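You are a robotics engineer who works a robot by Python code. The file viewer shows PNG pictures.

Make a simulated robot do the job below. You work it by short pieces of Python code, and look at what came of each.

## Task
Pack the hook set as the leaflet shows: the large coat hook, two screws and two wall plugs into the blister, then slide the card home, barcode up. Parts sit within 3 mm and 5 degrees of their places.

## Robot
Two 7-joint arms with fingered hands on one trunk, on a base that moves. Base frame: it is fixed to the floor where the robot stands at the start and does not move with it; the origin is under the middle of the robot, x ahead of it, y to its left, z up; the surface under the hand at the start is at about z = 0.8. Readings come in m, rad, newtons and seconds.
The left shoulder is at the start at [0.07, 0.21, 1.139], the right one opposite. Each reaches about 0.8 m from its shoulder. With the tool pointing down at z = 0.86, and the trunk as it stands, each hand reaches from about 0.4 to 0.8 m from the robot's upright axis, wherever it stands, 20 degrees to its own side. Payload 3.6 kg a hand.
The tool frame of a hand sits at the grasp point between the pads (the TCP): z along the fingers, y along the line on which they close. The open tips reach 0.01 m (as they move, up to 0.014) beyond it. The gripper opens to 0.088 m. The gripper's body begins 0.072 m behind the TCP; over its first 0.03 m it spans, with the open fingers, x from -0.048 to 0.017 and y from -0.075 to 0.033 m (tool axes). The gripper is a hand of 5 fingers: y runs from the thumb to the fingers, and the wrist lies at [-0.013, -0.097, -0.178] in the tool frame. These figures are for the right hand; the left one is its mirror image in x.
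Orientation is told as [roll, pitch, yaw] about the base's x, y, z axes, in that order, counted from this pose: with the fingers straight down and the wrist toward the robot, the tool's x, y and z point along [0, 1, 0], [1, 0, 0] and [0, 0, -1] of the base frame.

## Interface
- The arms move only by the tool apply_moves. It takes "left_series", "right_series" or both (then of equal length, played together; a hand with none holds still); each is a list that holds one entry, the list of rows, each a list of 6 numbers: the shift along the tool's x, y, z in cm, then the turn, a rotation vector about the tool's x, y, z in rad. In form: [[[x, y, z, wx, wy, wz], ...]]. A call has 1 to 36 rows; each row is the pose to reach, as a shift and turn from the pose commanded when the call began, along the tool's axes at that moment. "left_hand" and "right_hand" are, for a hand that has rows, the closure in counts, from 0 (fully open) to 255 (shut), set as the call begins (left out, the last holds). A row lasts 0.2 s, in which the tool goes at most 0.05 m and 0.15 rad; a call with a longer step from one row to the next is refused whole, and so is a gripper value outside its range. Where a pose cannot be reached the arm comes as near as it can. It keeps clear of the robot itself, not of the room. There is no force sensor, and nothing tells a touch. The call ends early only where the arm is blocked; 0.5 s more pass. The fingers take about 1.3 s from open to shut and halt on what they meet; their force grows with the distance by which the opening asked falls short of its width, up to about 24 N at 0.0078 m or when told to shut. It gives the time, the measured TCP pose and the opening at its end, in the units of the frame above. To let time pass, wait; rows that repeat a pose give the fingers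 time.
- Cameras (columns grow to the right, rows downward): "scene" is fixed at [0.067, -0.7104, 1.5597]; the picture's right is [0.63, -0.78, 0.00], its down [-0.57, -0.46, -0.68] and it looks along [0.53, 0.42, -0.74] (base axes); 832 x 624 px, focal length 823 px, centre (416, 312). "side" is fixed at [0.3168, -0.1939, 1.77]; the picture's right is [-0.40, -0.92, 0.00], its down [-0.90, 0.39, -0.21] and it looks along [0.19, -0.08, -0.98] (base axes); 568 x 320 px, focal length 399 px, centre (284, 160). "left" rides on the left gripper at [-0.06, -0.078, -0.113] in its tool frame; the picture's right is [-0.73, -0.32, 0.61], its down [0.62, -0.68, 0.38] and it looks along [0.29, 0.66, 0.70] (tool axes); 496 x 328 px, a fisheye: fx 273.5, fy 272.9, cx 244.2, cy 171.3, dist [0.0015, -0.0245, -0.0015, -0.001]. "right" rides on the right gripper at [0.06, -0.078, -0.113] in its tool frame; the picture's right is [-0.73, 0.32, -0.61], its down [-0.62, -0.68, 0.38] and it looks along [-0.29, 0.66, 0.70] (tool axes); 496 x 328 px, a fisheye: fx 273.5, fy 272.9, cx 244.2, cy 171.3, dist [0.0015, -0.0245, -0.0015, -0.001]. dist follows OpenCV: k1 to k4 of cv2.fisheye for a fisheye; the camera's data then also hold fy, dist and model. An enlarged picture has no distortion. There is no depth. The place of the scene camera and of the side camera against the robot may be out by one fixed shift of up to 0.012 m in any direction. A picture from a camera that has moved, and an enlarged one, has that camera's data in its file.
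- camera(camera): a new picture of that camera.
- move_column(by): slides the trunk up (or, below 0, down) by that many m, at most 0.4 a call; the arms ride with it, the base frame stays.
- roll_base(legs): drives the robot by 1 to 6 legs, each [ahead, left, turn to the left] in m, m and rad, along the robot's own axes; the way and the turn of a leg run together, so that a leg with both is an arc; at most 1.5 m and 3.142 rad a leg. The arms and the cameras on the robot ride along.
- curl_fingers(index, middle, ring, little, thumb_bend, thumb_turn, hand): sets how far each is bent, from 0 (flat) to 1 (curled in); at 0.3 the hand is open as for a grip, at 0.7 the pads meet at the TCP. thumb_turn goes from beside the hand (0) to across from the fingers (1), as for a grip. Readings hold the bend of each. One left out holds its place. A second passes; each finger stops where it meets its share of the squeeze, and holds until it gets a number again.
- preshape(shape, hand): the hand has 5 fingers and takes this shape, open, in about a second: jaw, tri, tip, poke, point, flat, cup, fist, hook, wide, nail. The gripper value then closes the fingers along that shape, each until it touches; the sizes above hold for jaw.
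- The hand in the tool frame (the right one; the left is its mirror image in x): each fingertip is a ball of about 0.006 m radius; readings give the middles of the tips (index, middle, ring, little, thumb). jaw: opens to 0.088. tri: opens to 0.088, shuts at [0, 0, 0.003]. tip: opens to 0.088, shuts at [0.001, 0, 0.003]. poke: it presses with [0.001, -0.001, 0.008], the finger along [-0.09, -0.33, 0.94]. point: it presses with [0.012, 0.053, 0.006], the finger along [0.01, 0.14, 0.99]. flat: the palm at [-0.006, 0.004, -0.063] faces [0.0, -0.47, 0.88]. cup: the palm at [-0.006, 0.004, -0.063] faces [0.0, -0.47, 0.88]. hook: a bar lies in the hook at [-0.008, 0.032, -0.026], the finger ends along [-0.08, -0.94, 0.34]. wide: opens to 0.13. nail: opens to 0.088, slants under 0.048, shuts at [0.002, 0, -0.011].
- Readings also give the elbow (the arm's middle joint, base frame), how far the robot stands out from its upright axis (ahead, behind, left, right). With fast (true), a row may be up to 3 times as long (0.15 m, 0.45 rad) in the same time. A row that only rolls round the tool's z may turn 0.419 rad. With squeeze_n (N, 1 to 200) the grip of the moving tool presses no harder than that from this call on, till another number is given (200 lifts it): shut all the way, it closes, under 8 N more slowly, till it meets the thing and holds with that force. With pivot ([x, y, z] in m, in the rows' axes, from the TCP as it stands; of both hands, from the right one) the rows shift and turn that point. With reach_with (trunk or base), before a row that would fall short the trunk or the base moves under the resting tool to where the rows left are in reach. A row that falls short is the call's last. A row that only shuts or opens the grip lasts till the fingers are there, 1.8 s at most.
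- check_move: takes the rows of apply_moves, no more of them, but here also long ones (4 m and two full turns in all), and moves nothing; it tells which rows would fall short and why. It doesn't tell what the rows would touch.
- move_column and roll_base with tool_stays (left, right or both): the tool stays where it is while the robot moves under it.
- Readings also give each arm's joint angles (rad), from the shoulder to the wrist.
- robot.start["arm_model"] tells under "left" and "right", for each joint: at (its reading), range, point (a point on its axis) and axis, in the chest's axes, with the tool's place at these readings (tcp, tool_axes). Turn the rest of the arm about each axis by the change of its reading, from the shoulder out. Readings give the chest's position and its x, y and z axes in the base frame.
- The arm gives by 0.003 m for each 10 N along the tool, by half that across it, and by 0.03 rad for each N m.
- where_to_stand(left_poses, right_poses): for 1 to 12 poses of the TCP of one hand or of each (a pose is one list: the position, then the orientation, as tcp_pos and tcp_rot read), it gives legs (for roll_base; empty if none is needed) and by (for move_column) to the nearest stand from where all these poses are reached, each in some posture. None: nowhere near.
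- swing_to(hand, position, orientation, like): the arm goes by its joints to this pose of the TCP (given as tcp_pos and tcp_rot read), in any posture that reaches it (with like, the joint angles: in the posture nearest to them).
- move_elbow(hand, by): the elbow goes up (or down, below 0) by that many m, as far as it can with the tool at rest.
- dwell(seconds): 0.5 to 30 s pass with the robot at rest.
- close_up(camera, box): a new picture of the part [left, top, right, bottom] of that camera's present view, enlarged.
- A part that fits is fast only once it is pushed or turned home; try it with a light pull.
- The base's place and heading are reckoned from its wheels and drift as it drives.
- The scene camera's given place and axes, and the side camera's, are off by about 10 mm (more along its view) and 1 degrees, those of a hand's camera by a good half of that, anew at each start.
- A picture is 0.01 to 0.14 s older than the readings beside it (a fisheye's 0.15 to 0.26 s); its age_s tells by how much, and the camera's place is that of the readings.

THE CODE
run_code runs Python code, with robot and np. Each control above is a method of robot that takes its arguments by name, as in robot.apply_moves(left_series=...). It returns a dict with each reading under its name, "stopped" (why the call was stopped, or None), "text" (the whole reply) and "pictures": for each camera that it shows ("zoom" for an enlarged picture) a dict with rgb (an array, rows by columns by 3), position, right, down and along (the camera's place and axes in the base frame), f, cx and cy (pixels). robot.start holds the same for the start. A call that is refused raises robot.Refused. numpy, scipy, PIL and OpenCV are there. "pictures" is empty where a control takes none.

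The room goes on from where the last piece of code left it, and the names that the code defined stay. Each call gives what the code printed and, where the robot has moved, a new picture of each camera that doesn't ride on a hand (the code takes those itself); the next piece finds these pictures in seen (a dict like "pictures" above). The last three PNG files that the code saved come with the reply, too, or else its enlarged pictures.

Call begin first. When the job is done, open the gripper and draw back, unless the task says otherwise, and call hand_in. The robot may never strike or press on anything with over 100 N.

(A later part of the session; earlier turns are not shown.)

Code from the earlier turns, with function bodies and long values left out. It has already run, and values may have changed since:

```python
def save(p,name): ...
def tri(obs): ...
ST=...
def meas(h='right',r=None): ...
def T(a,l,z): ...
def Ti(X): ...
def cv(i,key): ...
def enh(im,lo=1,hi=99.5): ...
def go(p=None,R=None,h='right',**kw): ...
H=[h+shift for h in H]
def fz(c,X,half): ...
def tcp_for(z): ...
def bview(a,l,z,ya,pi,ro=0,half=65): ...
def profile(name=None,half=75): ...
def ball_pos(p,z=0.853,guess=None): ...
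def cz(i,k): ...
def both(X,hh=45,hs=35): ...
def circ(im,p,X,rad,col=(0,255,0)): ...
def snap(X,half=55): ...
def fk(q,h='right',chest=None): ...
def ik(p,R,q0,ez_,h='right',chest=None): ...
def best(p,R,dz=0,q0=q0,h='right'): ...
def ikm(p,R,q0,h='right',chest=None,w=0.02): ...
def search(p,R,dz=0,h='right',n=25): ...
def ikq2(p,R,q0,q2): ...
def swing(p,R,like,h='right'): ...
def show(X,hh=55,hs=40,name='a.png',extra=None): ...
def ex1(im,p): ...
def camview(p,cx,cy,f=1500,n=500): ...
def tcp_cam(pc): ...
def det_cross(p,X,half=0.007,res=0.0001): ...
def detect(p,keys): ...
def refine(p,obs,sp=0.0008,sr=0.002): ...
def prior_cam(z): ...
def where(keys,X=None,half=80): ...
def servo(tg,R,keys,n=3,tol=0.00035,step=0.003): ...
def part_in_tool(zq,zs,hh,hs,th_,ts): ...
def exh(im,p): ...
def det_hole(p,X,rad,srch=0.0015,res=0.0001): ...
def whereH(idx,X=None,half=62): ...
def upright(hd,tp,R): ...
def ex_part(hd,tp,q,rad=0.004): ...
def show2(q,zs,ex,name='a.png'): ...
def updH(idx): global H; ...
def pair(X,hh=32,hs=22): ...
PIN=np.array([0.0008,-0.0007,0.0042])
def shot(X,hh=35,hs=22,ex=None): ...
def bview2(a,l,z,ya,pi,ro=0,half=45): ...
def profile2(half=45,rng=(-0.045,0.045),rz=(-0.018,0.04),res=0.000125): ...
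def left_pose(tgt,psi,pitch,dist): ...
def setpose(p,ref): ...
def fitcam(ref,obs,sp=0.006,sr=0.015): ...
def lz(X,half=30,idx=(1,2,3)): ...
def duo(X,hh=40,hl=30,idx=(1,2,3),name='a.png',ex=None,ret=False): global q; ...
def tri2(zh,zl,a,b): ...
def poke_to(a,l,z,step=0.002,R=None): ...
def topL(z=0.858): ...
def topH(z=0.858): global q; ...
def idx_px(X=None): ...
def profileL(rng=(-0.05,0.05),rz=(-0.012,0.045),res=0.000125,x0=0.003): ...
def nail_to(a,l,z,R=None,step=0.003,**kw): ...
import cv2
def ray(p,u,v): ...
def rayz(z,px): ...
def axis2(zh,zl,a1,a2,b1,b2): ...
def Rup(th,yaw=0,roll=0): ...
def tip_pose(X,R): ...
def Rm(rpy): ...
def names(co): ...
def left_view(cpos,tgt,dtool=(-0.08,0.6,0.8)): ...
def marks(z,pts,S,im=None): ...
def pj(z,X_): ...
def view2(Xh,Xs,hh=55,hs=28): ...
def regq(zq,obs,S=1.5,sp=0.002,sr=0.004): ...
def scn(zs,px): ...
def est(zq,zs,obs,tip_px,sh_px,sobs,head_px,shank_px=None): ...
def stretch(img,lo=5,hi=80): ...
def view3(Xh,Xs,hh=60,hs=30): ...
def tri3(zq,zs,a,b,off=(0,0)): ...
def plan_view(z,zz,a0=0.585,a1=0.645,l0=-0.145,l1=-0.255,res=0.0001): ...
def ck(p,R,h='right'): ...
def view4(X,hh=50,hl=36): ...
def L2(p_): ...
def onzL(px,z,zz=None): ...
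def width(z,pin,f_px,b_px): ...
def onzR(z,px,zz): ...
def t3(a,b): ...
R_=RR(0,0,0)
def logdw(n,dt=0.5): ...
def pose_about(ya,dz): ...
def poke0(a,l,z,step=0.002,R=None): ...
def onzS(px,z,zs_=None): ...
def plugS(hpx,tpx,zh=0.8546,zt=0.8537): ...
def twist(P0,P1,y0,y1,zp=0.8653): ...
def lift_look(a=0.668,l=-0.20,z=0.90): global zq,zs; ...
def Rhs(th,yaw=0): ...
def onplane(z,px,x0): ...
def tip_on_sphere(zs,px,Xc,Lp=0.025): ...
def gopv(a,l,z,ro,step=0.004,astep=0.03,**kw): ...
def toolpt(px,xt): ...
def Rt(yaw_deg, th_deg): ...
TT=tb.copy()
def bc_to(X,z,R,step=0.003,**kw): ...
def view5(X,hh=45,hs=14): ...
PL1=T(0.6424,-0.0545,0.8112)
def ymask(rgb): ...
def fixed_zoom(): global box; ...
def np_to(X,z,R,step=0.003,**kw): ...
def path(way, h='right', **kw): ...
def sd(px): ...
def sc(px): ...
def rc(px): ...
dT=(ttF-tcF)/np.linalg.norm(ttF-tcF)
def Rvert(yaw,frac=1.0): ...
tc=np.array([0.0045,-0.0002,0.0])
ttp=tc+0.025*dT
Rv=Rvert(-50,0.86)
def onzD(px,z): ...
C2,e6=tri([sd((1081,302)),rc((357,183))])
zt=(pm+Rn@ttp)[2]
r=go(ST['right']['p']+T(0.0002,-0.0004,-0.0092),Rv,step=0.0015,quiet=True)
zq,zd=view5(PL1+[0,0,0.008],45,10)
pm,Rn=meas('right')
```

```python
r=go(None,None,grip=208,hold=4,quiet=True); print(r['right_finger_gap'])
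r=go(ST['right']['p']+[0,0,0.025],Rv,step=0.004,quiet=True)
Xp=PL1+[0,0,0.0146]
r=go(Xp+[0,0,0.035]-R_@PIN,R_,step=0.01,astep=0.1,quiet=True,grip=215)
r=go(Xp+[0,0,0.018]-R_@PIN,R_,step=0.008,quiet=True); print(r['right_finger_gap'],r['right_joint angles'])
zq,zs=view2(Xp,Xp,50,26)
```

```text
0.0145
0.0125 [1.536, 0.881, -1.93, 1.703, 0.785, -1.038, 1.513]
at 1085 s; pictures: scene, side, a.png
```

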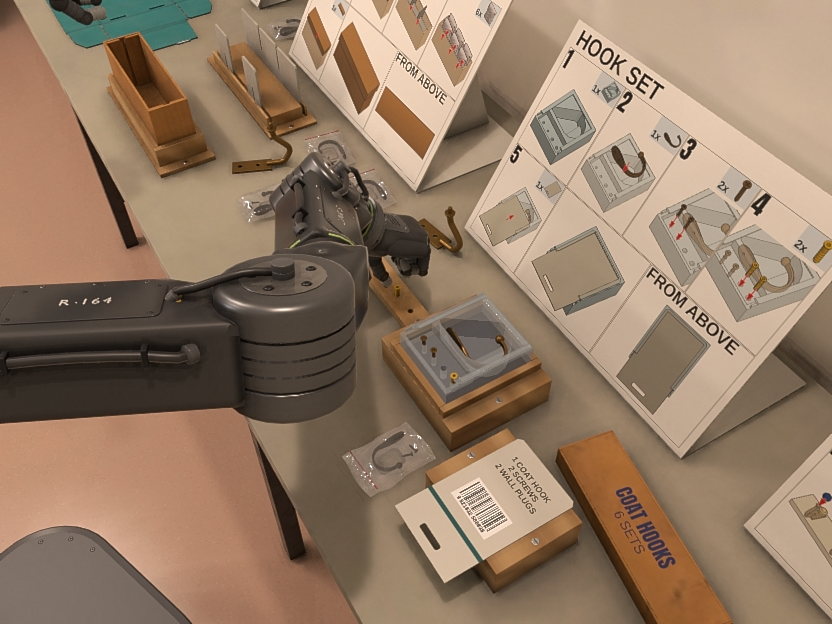

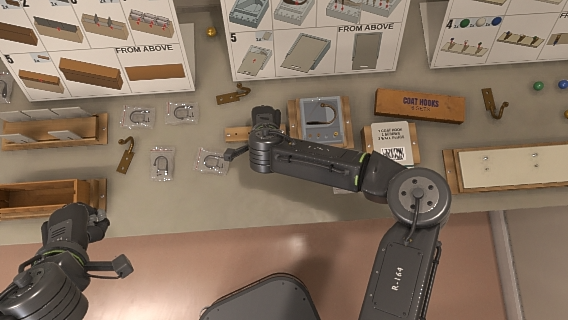

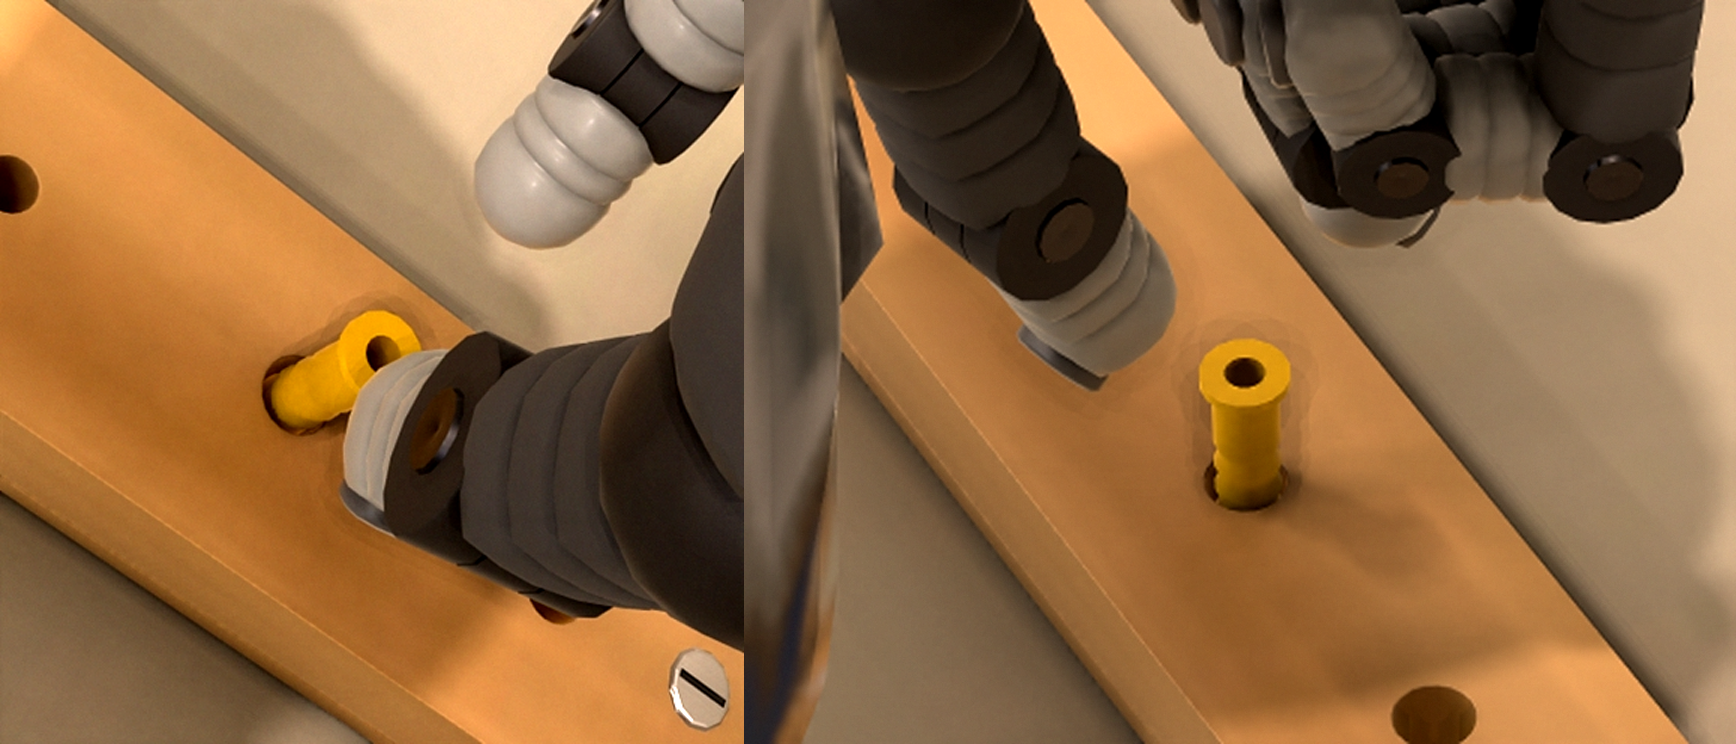

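```python
X2,e=tri3(zq,zs,(382,353),(1244,372)); print(Ti(X2),e, Ti(onzS((1244,372),0.8258)),Ti(onzR(zq,(382,353),0.8258)))
Xp=0.5*(T(*Ti(X2)[:2],0.8258)+onzS((1244,372),0.8258))
r=go(Xp+np.array([0,0,-0.0026])-R_@PIN,R_,step=0.005,quiet=True)
pm,Rn=meas('right'); print(Ti(pm+Rn@PIN),Ti(Xp))
z0=snap(Xp,35)
r=go(None,None,grip=241,squeeze_n=1,hold=5,quiet=True); print(r['right_finger_gap'],r['right_fingertips'][0],r['right_fingertips'][4],r['clock'])
r=go(ST['right']['p']+[0,0,0.006],None,step=0.002,quiet=True); print(r['right_finger_gap'],r['right_fingertips'][0],r['right_fingertips'][4],r['clock'])
pm,Rn=meas('right'); Xp=pm+Rn@PIN
z1=snap(Xp,35)
logdw(1,5)
z2=snap(Xp,35); zs=fz('scene',Xp,20)
save(np.hstack([cv2.resize(enh(z_['rgb']),(int(450*z_['rgb'].shape[1]/z_['rgb'].shape[0]),450),interpolation=cv2.INTER_CUBIC) for z_ in (z0,z1,z2,zs)]),'a.png')
```

```text
[ 0.6424 -0.0545  0.8253] [0.24, 0.24] [ 0.6424 -0.0548  0.8258] [ 0.6418 -0.0543  0.8258]
[ 0.6421 -0.0537  0.8231] [ 0.6424 -0.0546  0.8258]
0.0112 [0.0011, 0.0089, 0.0025] [-0.0002, -0.0106, 0.0015] 1089.4
0.0112 [0.0011, 0.0089, 0.0025] [-0.0002, -0.0106, 0.0015] 1090.7
1096.2 0.0112 [0.0011, 0.0089, 0.0025] [-0.0002, -0.0106, 0.0015]
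at 1097 s; pictures: scene, side, a.png
```

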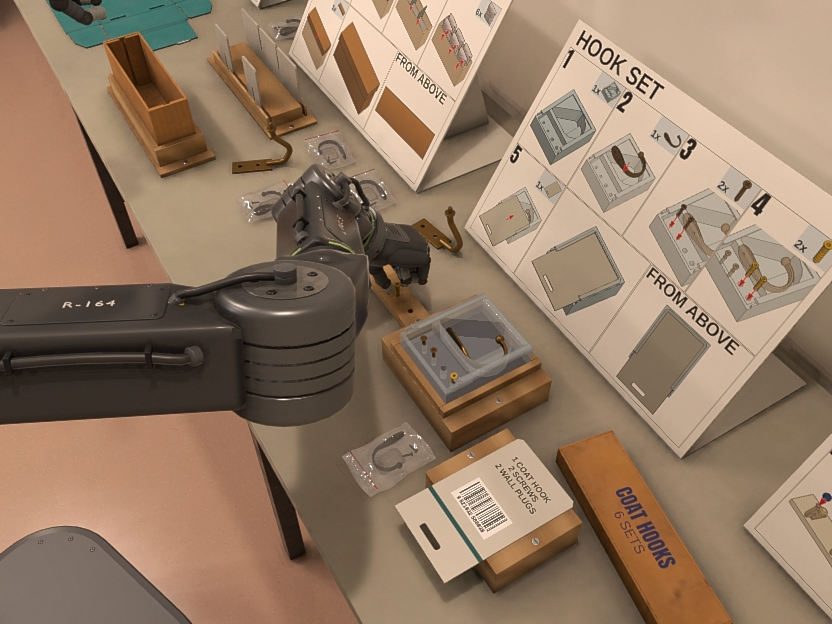

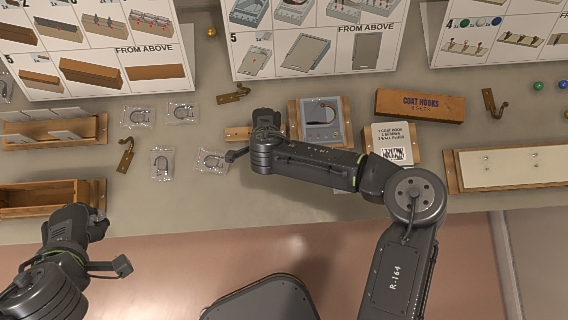

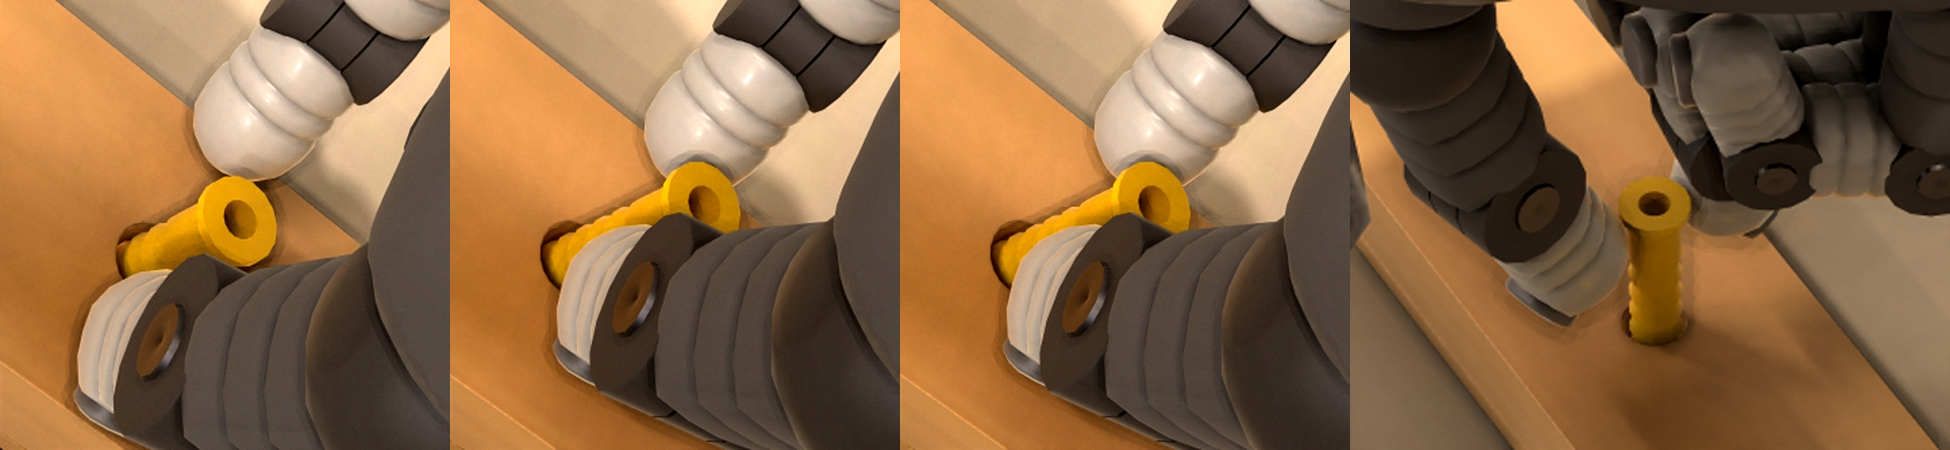

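```python
r=go(ST['right']['p']+[0,0,-0.006],None,step=0.002,quiet=True)
r=go(None,None,grip=213,hold=3,quiet=True); print(r['right_finger_gap'])
r=go(ST['right']['p']+T(0,-0.0008,-0.0012),None,step=0.002,quiet=True)
pm,Rn=meas('right'); Xp=pm+Rn@PIN; print(Ti(Xp))
zq,zs=view2(Xp,Xp,40,22); pm,Rn=meas('right')
```

```text
0.0144
[ 0.6408 -0.0549  0.8224]
at 1100 s; pictures: scene, side, a.png
```

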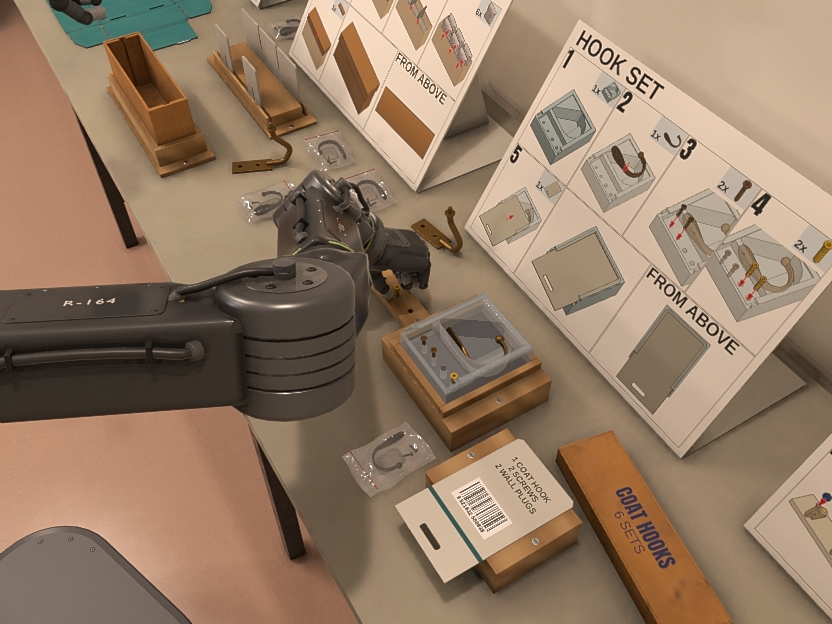

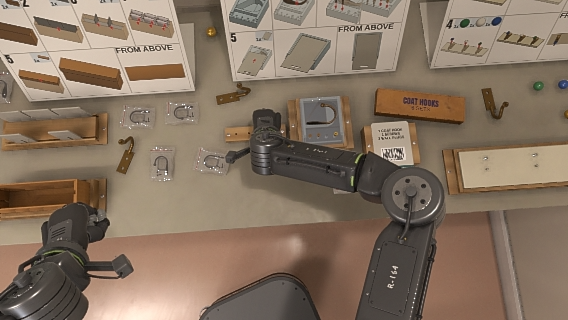

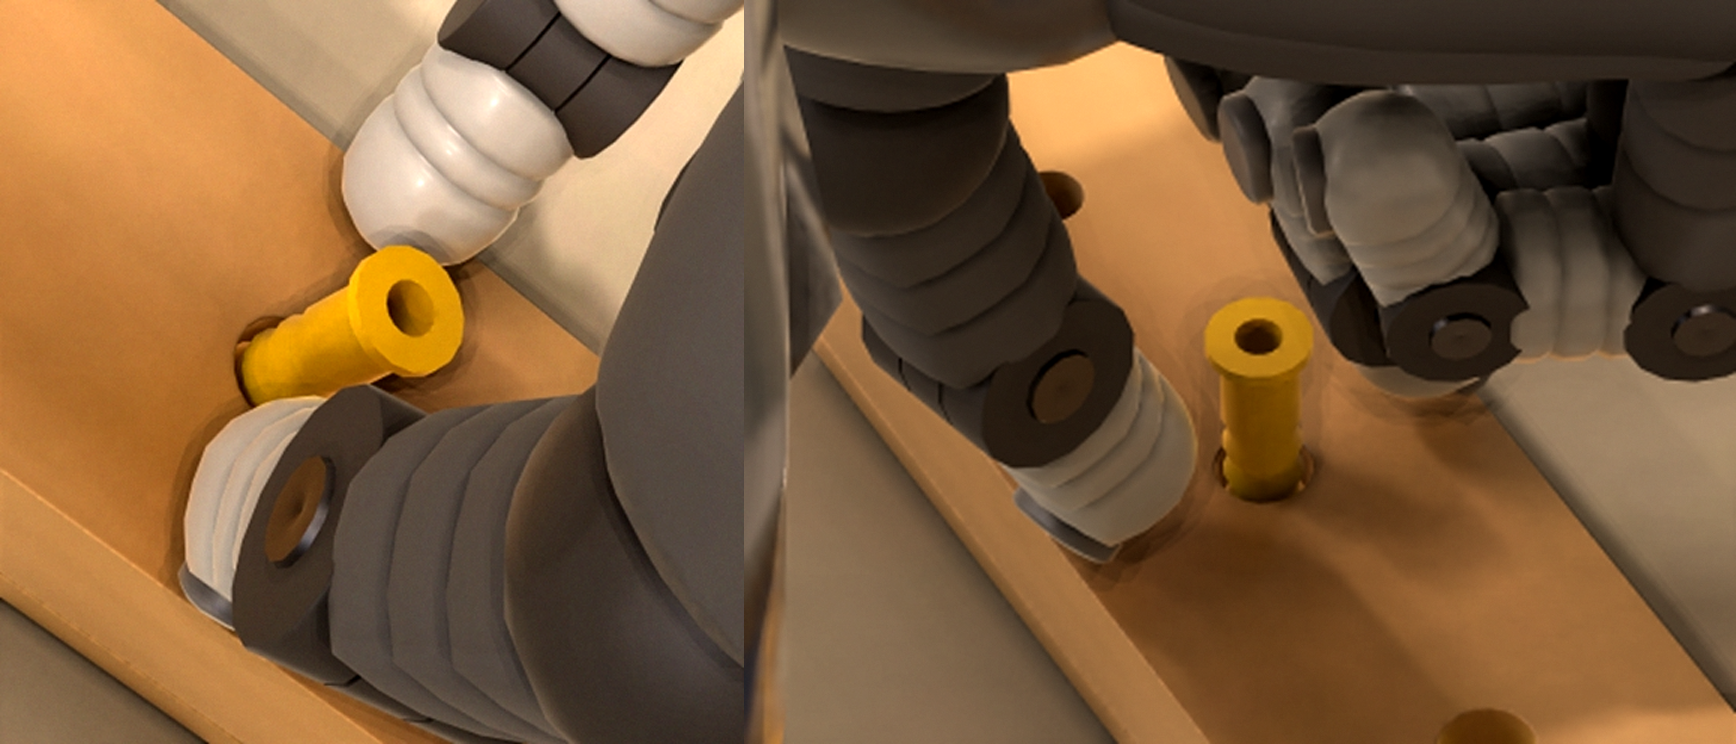

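```python
r=go(ST['right']['p']+T(0,-0.0003,0),None,step=0.002,quiet=True)
r=go(None,None,grip=242,squeeze_n=1,hold=5,quiet=True); print(r['right_finger_gap'],r['right_fingertips'][0],r['right_fingertips'][4],r['clock'])
r=go(ST['right']['p']+[0,0,0.006],None,step=0.002,quiet=True); print(r['right_finger_gap'],r['right_fingertips'][0],r['right_fingertips'][4],r['clock'])
pm,Rn=meas('right'); Xp=pm+Rn@PIN
z1=snap(Xp,35)
logdw(1,6)
z2=snap(Xp,35); zs=fz('scene',Xp,20)
save(np.hstack([cv2.resize(enh(z_['rgb']),(int(590*z_['rgb'].shape[1]/z_['rgb'].shape[0]),590),interpolation=cv2.INTER_CUBIC) for z_ in (z1,z2,zs)]),'a.png')
```

```text
0.0026 [0.0013, 0.0089, 0.0028] [0.0003, -0.0085, 0.0034] 1102.2
0.0033 [0.0015, 0.0083, 0.0028] [0.0005, -0.008, 0.0029] 1103.5
1110.0 0.0033 [0.0015, 0.0083, 0.0028] [0.0005, -0.008, 0.0029]
at 1111 s; pictures: scene, side, a.png
```

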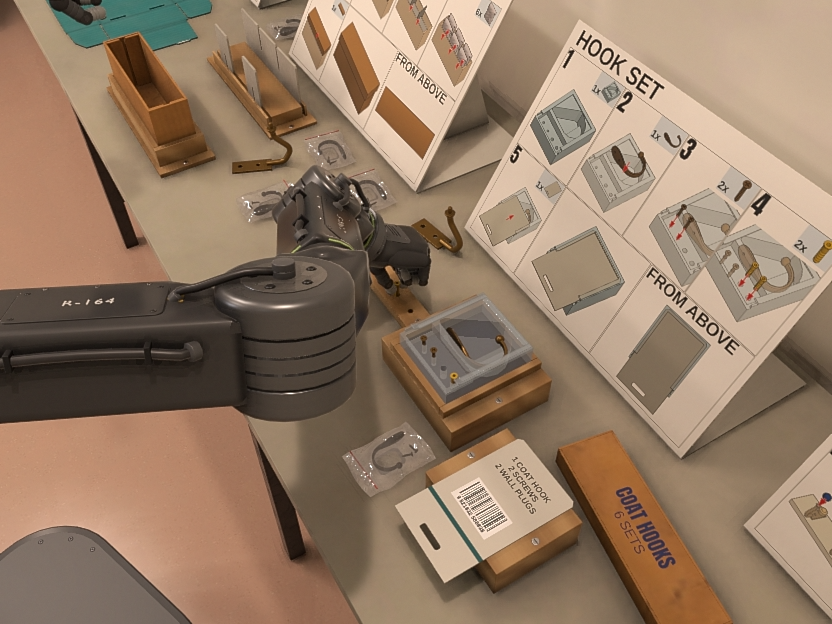

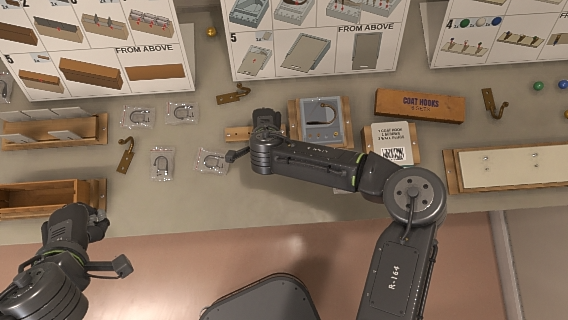

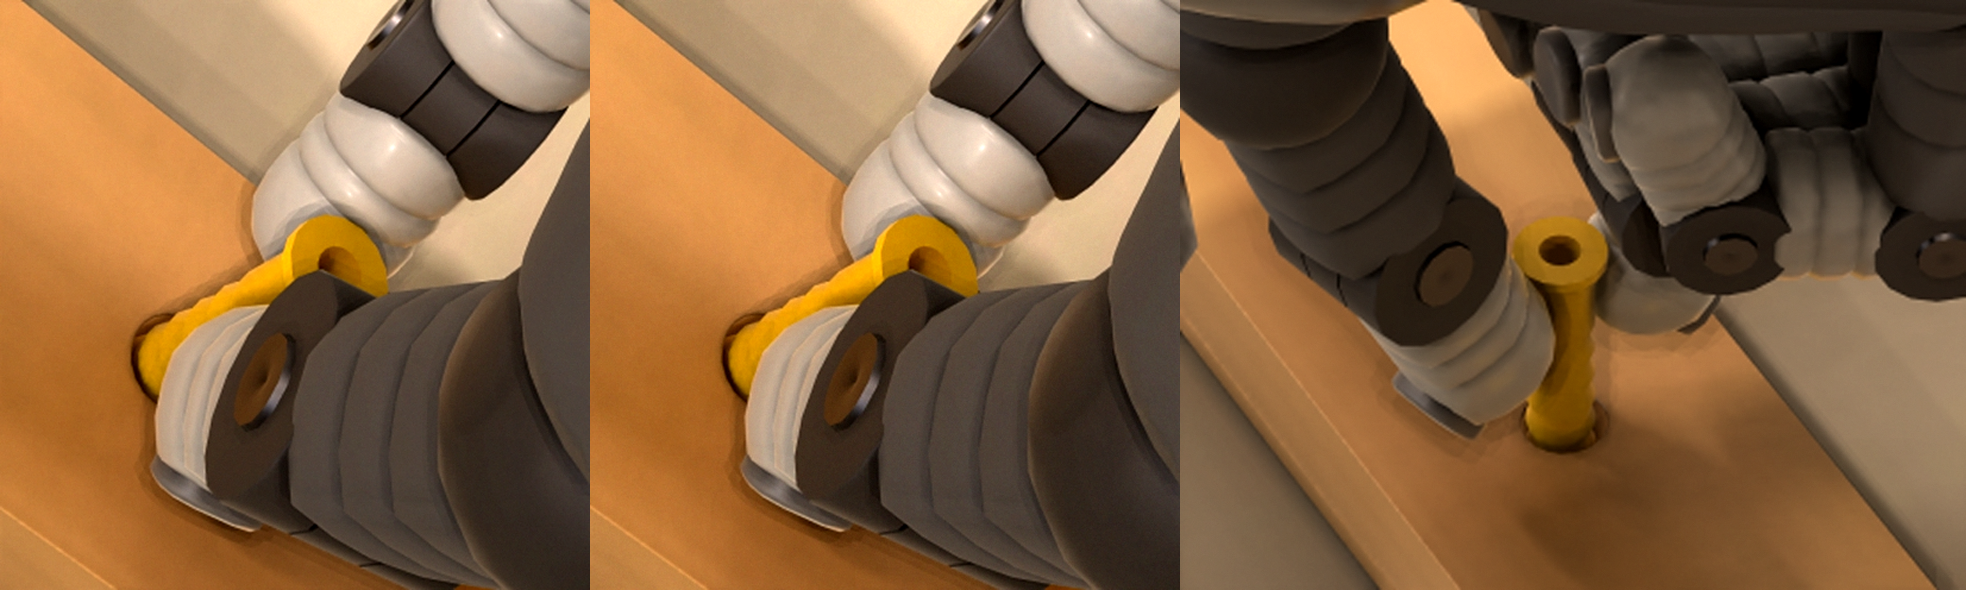

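```python
p0=ST['right']['p'].copy()
r=path([(p0+[0,0,0.012],R_,0.003,0.1),(T(0.62,-0.075,0.88),R_,0.012,0.1),(T(0.611,-0.11,0.912),R_,0.012,0.1),(T(0.612,-0.2087,0.912),R_,0.015,0.1)])
r=go(H[2]+T(0.0008,-0.001,0.008)-R_@TT,R_,step=0.006,quiet=True); print(r['right_finger_gap'],r['right_fingertips'][0],r['right_fingertips'][4],r['clock'])
pm,Rn=meas('right'); print(Ti(pm+Rn@TT))
zq,zs=view2(H[2]+[0,0,0.008],H[2]+[0,0,0.008],40,20)
```

```text
0.0033 [0.0015, 0.0083, 0.0028] [0.0005, -0.008, 0.0029] 1116.5
[ 0.6115 -0.2081  0.8633]
at 1117 s; pictures: scene, side, a.png
```

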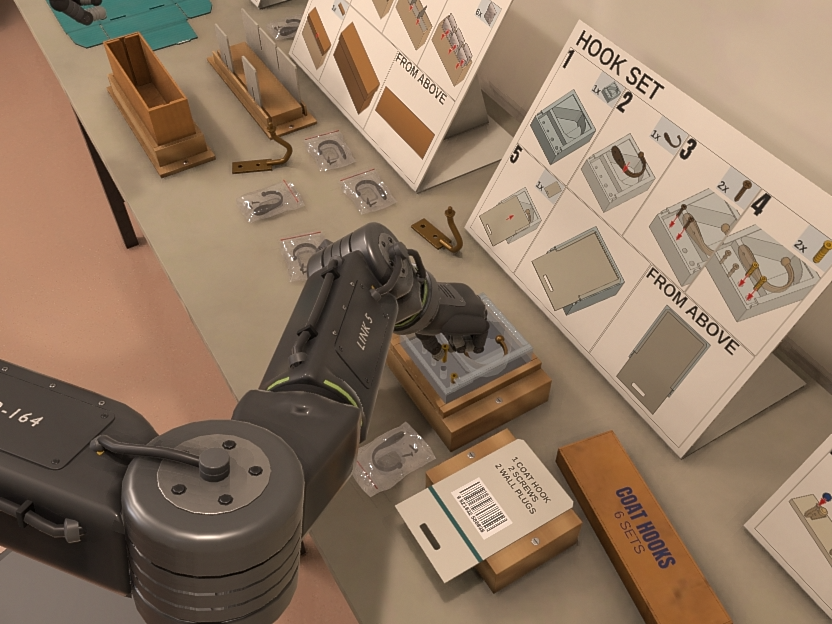

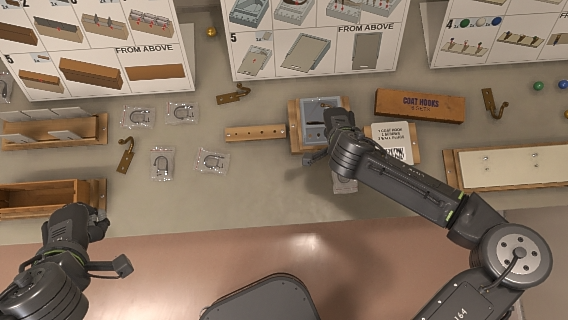

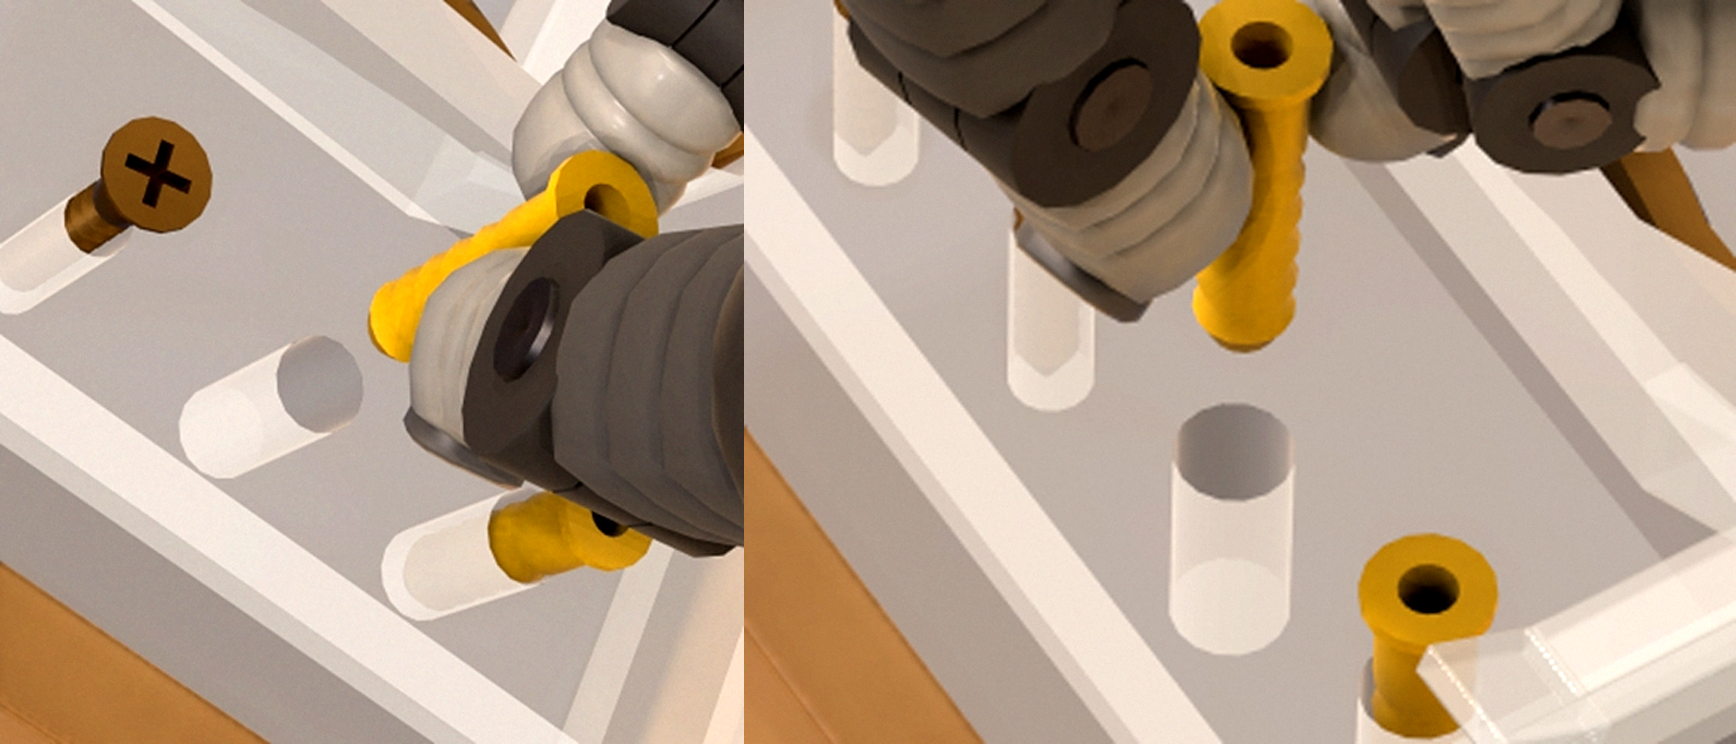

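```python
Xh,e1=tri3(zq,zs,(319,384),(1235,451)); Xb,e2=tri3(zq,zs,(392,327),(1245,322)); Xa,e3=tri3(zq,zs,(605,207),(1262,45))
d_=Ti(Xb-Xh); print(e1,e2,e3,'tip-hole',d_*1e3,'top-tip',Ti(Xa-Xb)*1e3)
r=go(ST['right']['p']+T(-d_[0],-d_[1],-d_[2]+0.0032),R_,step=0.002,quiet=True); print(r['right_finger_gap'],r['clock'])
zq,zs=view2(H[2]+[0,0,0.004],H[2]+[0,0,0.004],32,16)
```

```text
[0.19, 0.19] [0.17, 0.17] [0.01, 0.01] tip-hole [ 1.0449  0.9351 10.5757] top-tip [ 0.865   0.3485 24.8735]
0.0033 1118.0
at 1118 s; pictures: scene, side, a.png
```

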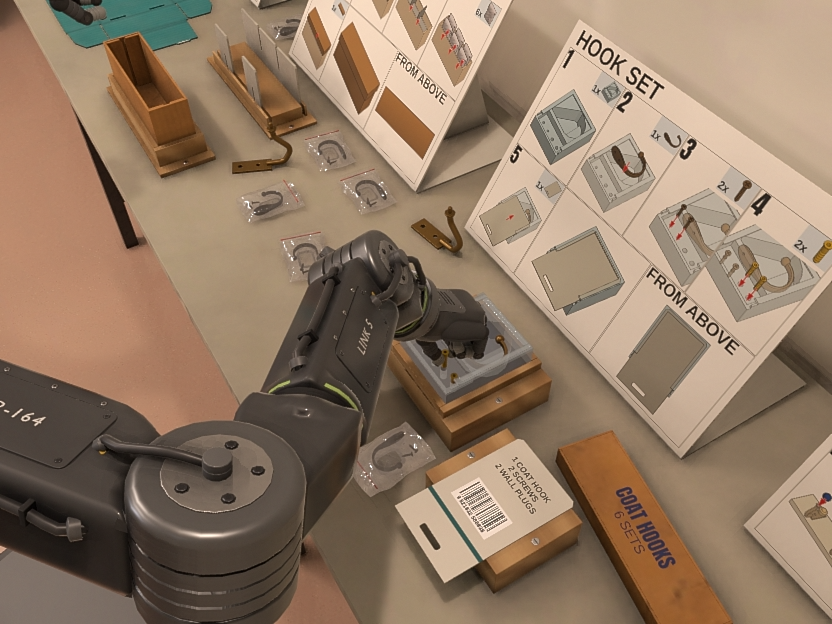

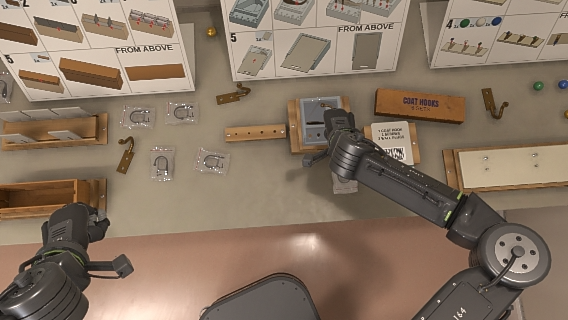

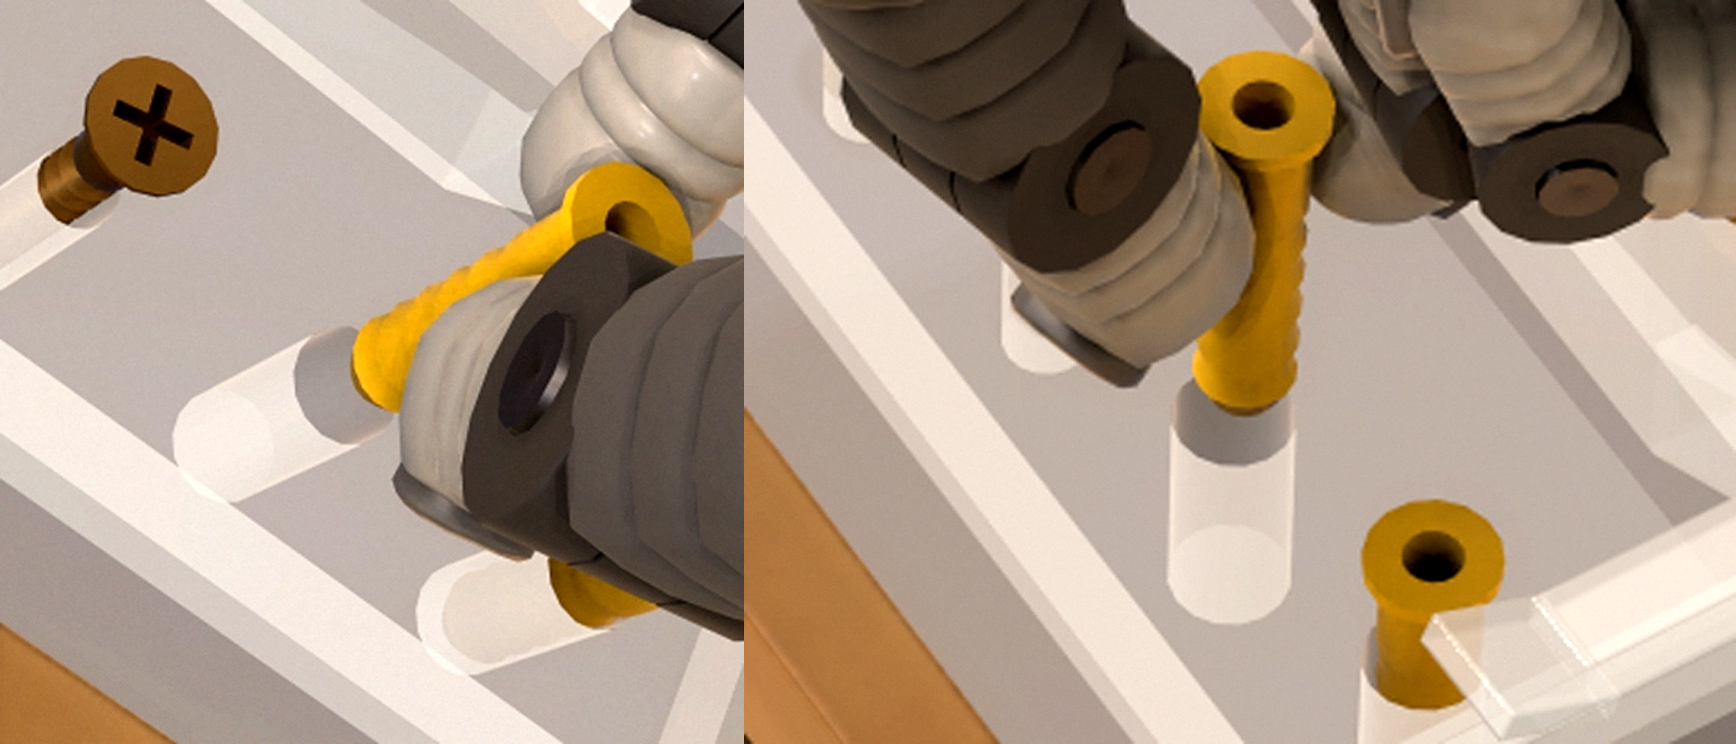

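```python
Xh,e1=tri3(zq,zs,(347,385),(1235,414)); Xb,e2=tri3(zq,zs,(380,371),(1246,385))
d_=Ti(Xb-Xh); print(e1,e2,'tip-hole',d_*1e3)
if np.hypot(d_[0],d_[1])<0.0012:
    r=go(ST['right']['p']+T(-0.8*d_[0]-0.0002,-0.8*d_[1],-d_[2]-0.005),R_,step=0.0015,quiet=True); print(r['right_finger_gap'],r['clock'],Ti(meas('right')[0]))
    zq,zs=view2(H[2]+[0,0,0.004],H[2]+[0,0,0.004],36,18)
```

```text
[0.33, 0.33] [0.34, 0.34] tip-hole [ 0.4114 -0.3903  2.8434]
0.0033 1120.0 [ 0.6112 -0.2097  0.876 ]
at 1120 s; pictures: scene, side, a.png
```

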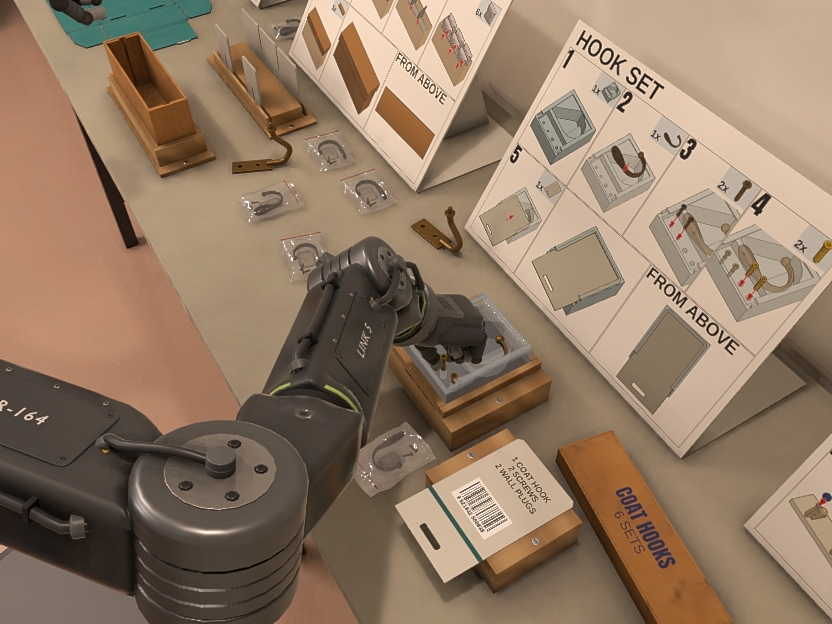

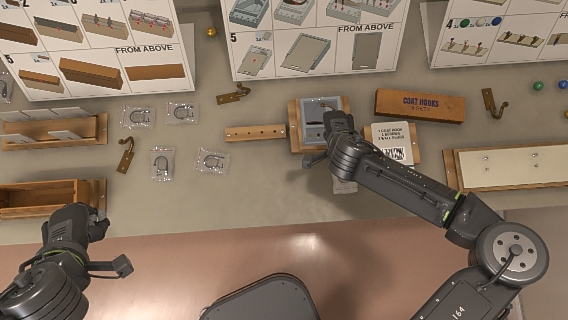

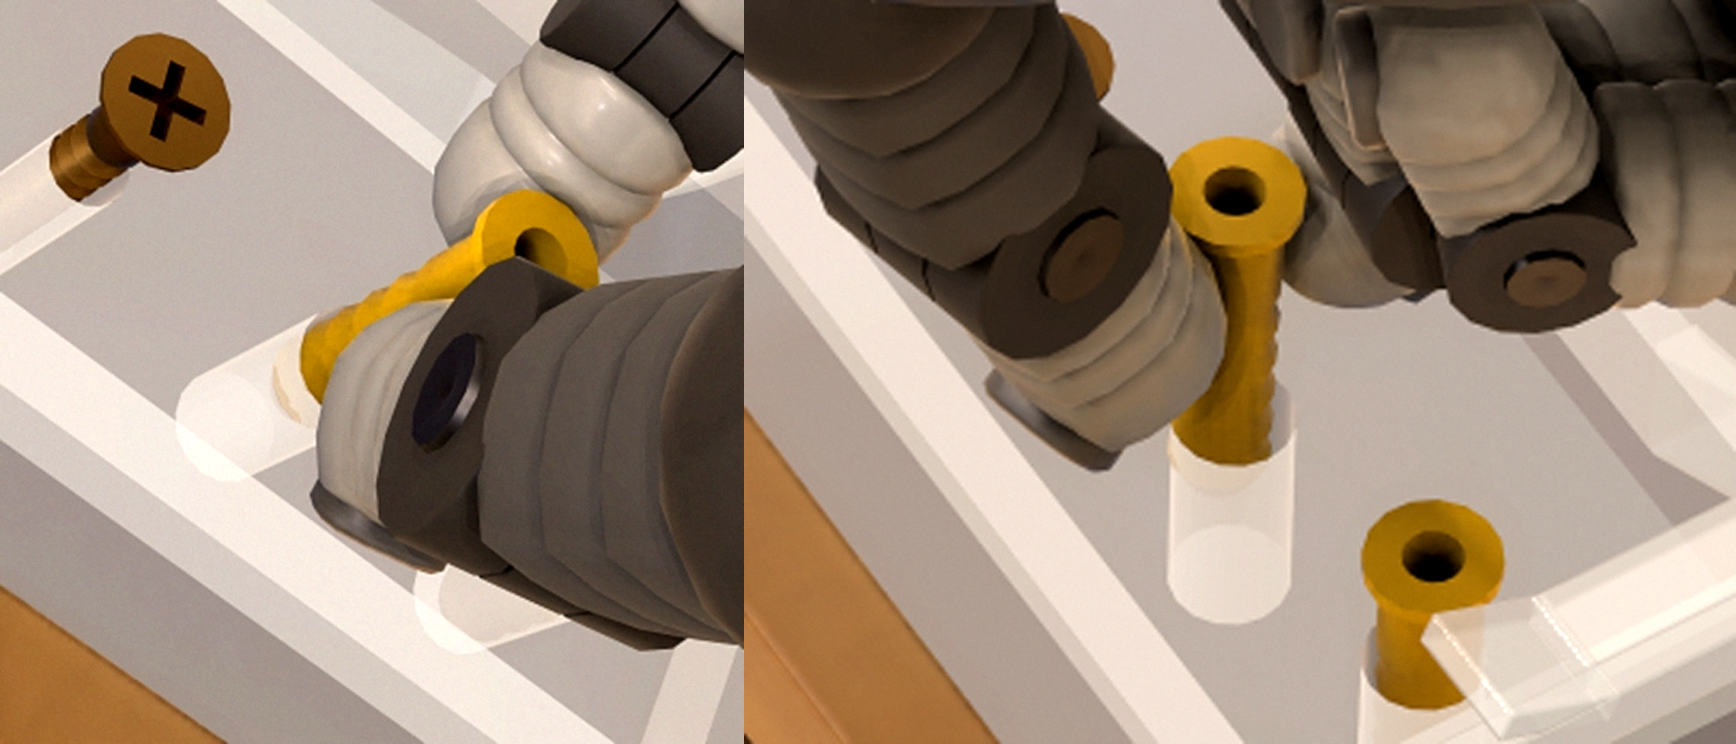

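```python
r=go(ST['right']['p']+T(0.0006,0,-0.001),R_,step=0.001,quiet=True)
r=go(None,None,grip=222,hold=4,quiet=True); print(r['right_finger_gap'],r['clock'])
z1=snap(H[2]+[0,0,0.004],36); save(cv2.resize(enh(z1['rgb']),(600,600),interpolation=cv2.INTER_CUBIC),'b.png')
r=go(ST['right']['p']+T(0,0,0.012),R_,step=0.002,quiet=True)
r=go(T(0.635,-0.215,0.912),R_,step=0.01,quiet=True)
Xm=0.5*(H[1]+H[2])+[0,0,0.004]
zq,zs=view2(Xm,Xm,60,34)
```

```text
0.0124 1123.1
at 1128 s; pictures: scene, side, b.png, a.png
```

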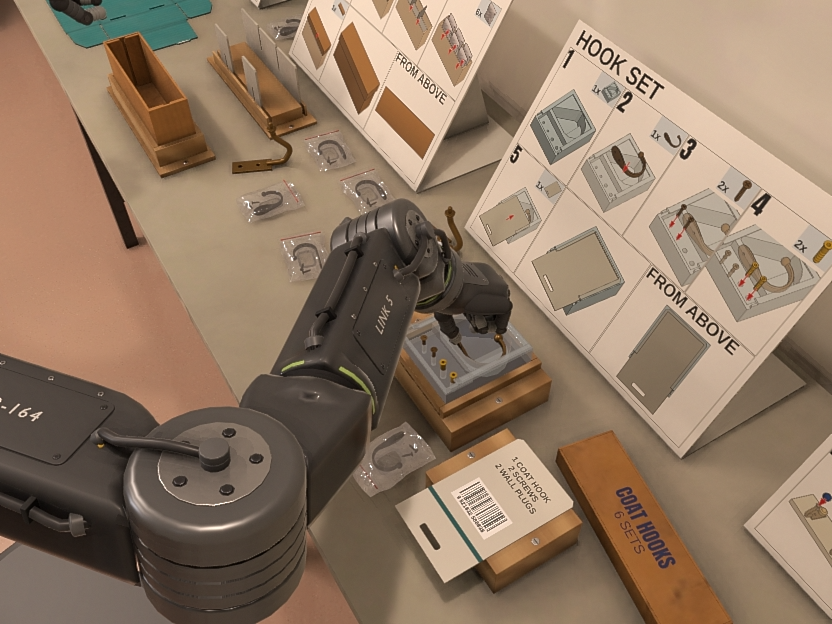

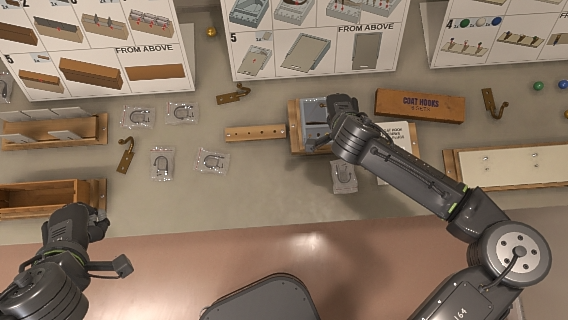

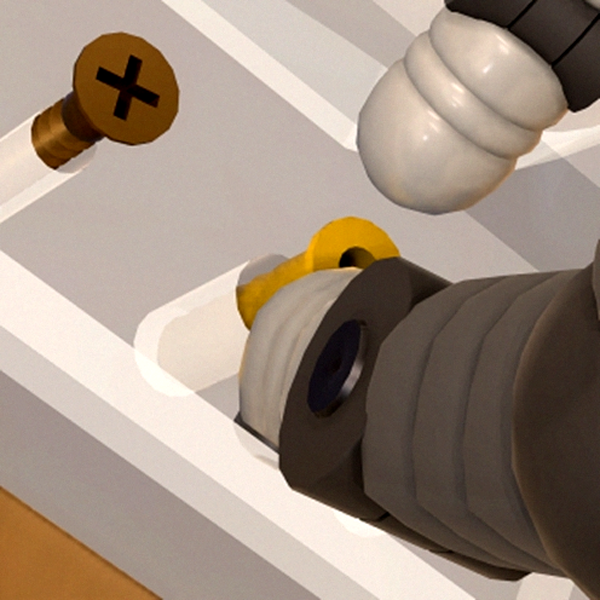

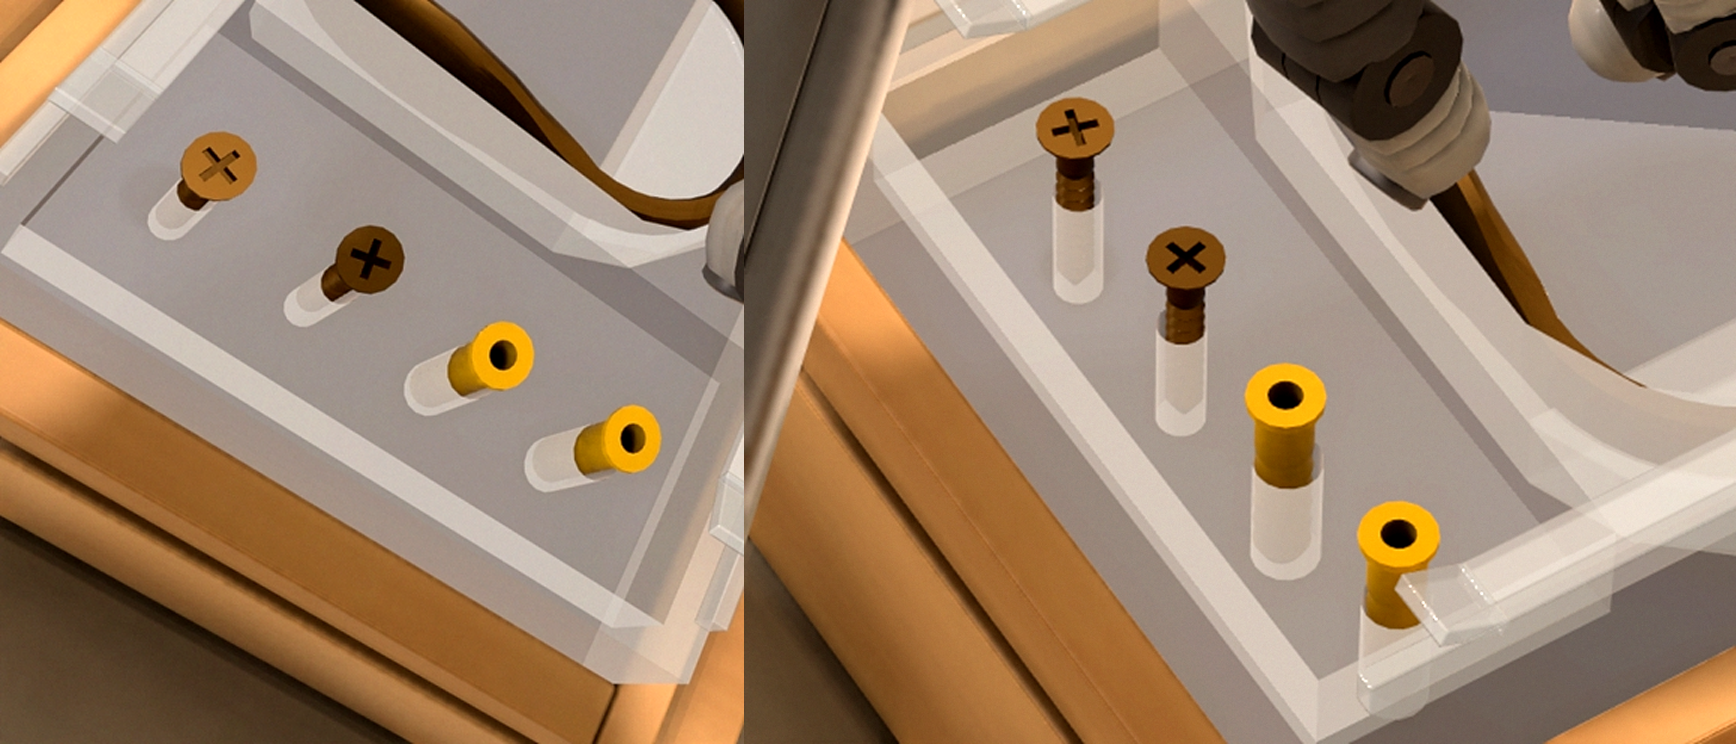

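```python
tops=[]
for a_,b_ in [((218,165),(1075,127)),((369,259),(1186,258)),((503,355),(1285,396)),((633,438),(1398,533))]:
    X_,e=tri3(zq,zs,a_,b_); tops.append(X_); print(Ti(X_)*1e3,e,'scene@.8652',Ti(onzS(b_,0.8652))*1e3)
TOPS=[onzS(b_,0.8652) for b_ in [(1075,127),(1186,258),(1285,396),(1398,533)]]
r=go(T(0.645,-0.23,0.94),R_,quiet=True)
zb=bview(0.675,-0.26,0.955,0,0.35)
save(cv2.resize(enh(zb['rgb']),(744,744),interpolation=cv2.INTER_CUBIC),'a.png')
print([ (pj(zb,X_)*1.5).round(1) for X_ in TOPS], Ti(zb['position']))
zs=fz('scene',T(0.66,-0.2,0.855),45); save(cv2.resize(enh(zs['rgb']),(1248,936),interpolation=cv2.INTER_CUBIC),'b.png')
```

```text
[ 611.0389 -167.8302  864.6533] [0.26, 0.26] scene@.8652 [ 611.0826 -168.1735  865.2   ]
[ 611.649  -187.9772  864.587 ] [0.27, 0.27] scene@.8652 [ 611.6796 -188.3439  865.2   ]
[ 610.735  -207.9533  864.8608] [0.18, 0.18] scene@.8652 [ 610.7862 -208.1421  865.2   ]
[ 610.9688 -228.0191  865.1035] [0.2, 0.2] scene@.8652 [ 611.1427 -228.0464  865.2   ]
[array([ 65.7, 462. ]), array([190.2, 533.5]), array([298.1, 607.4]), array([406.1, 671. ])] [ 0.6366 -0.2076  1.0887]
at 1130 s; pictures: scene, side, a.png, b.png
```

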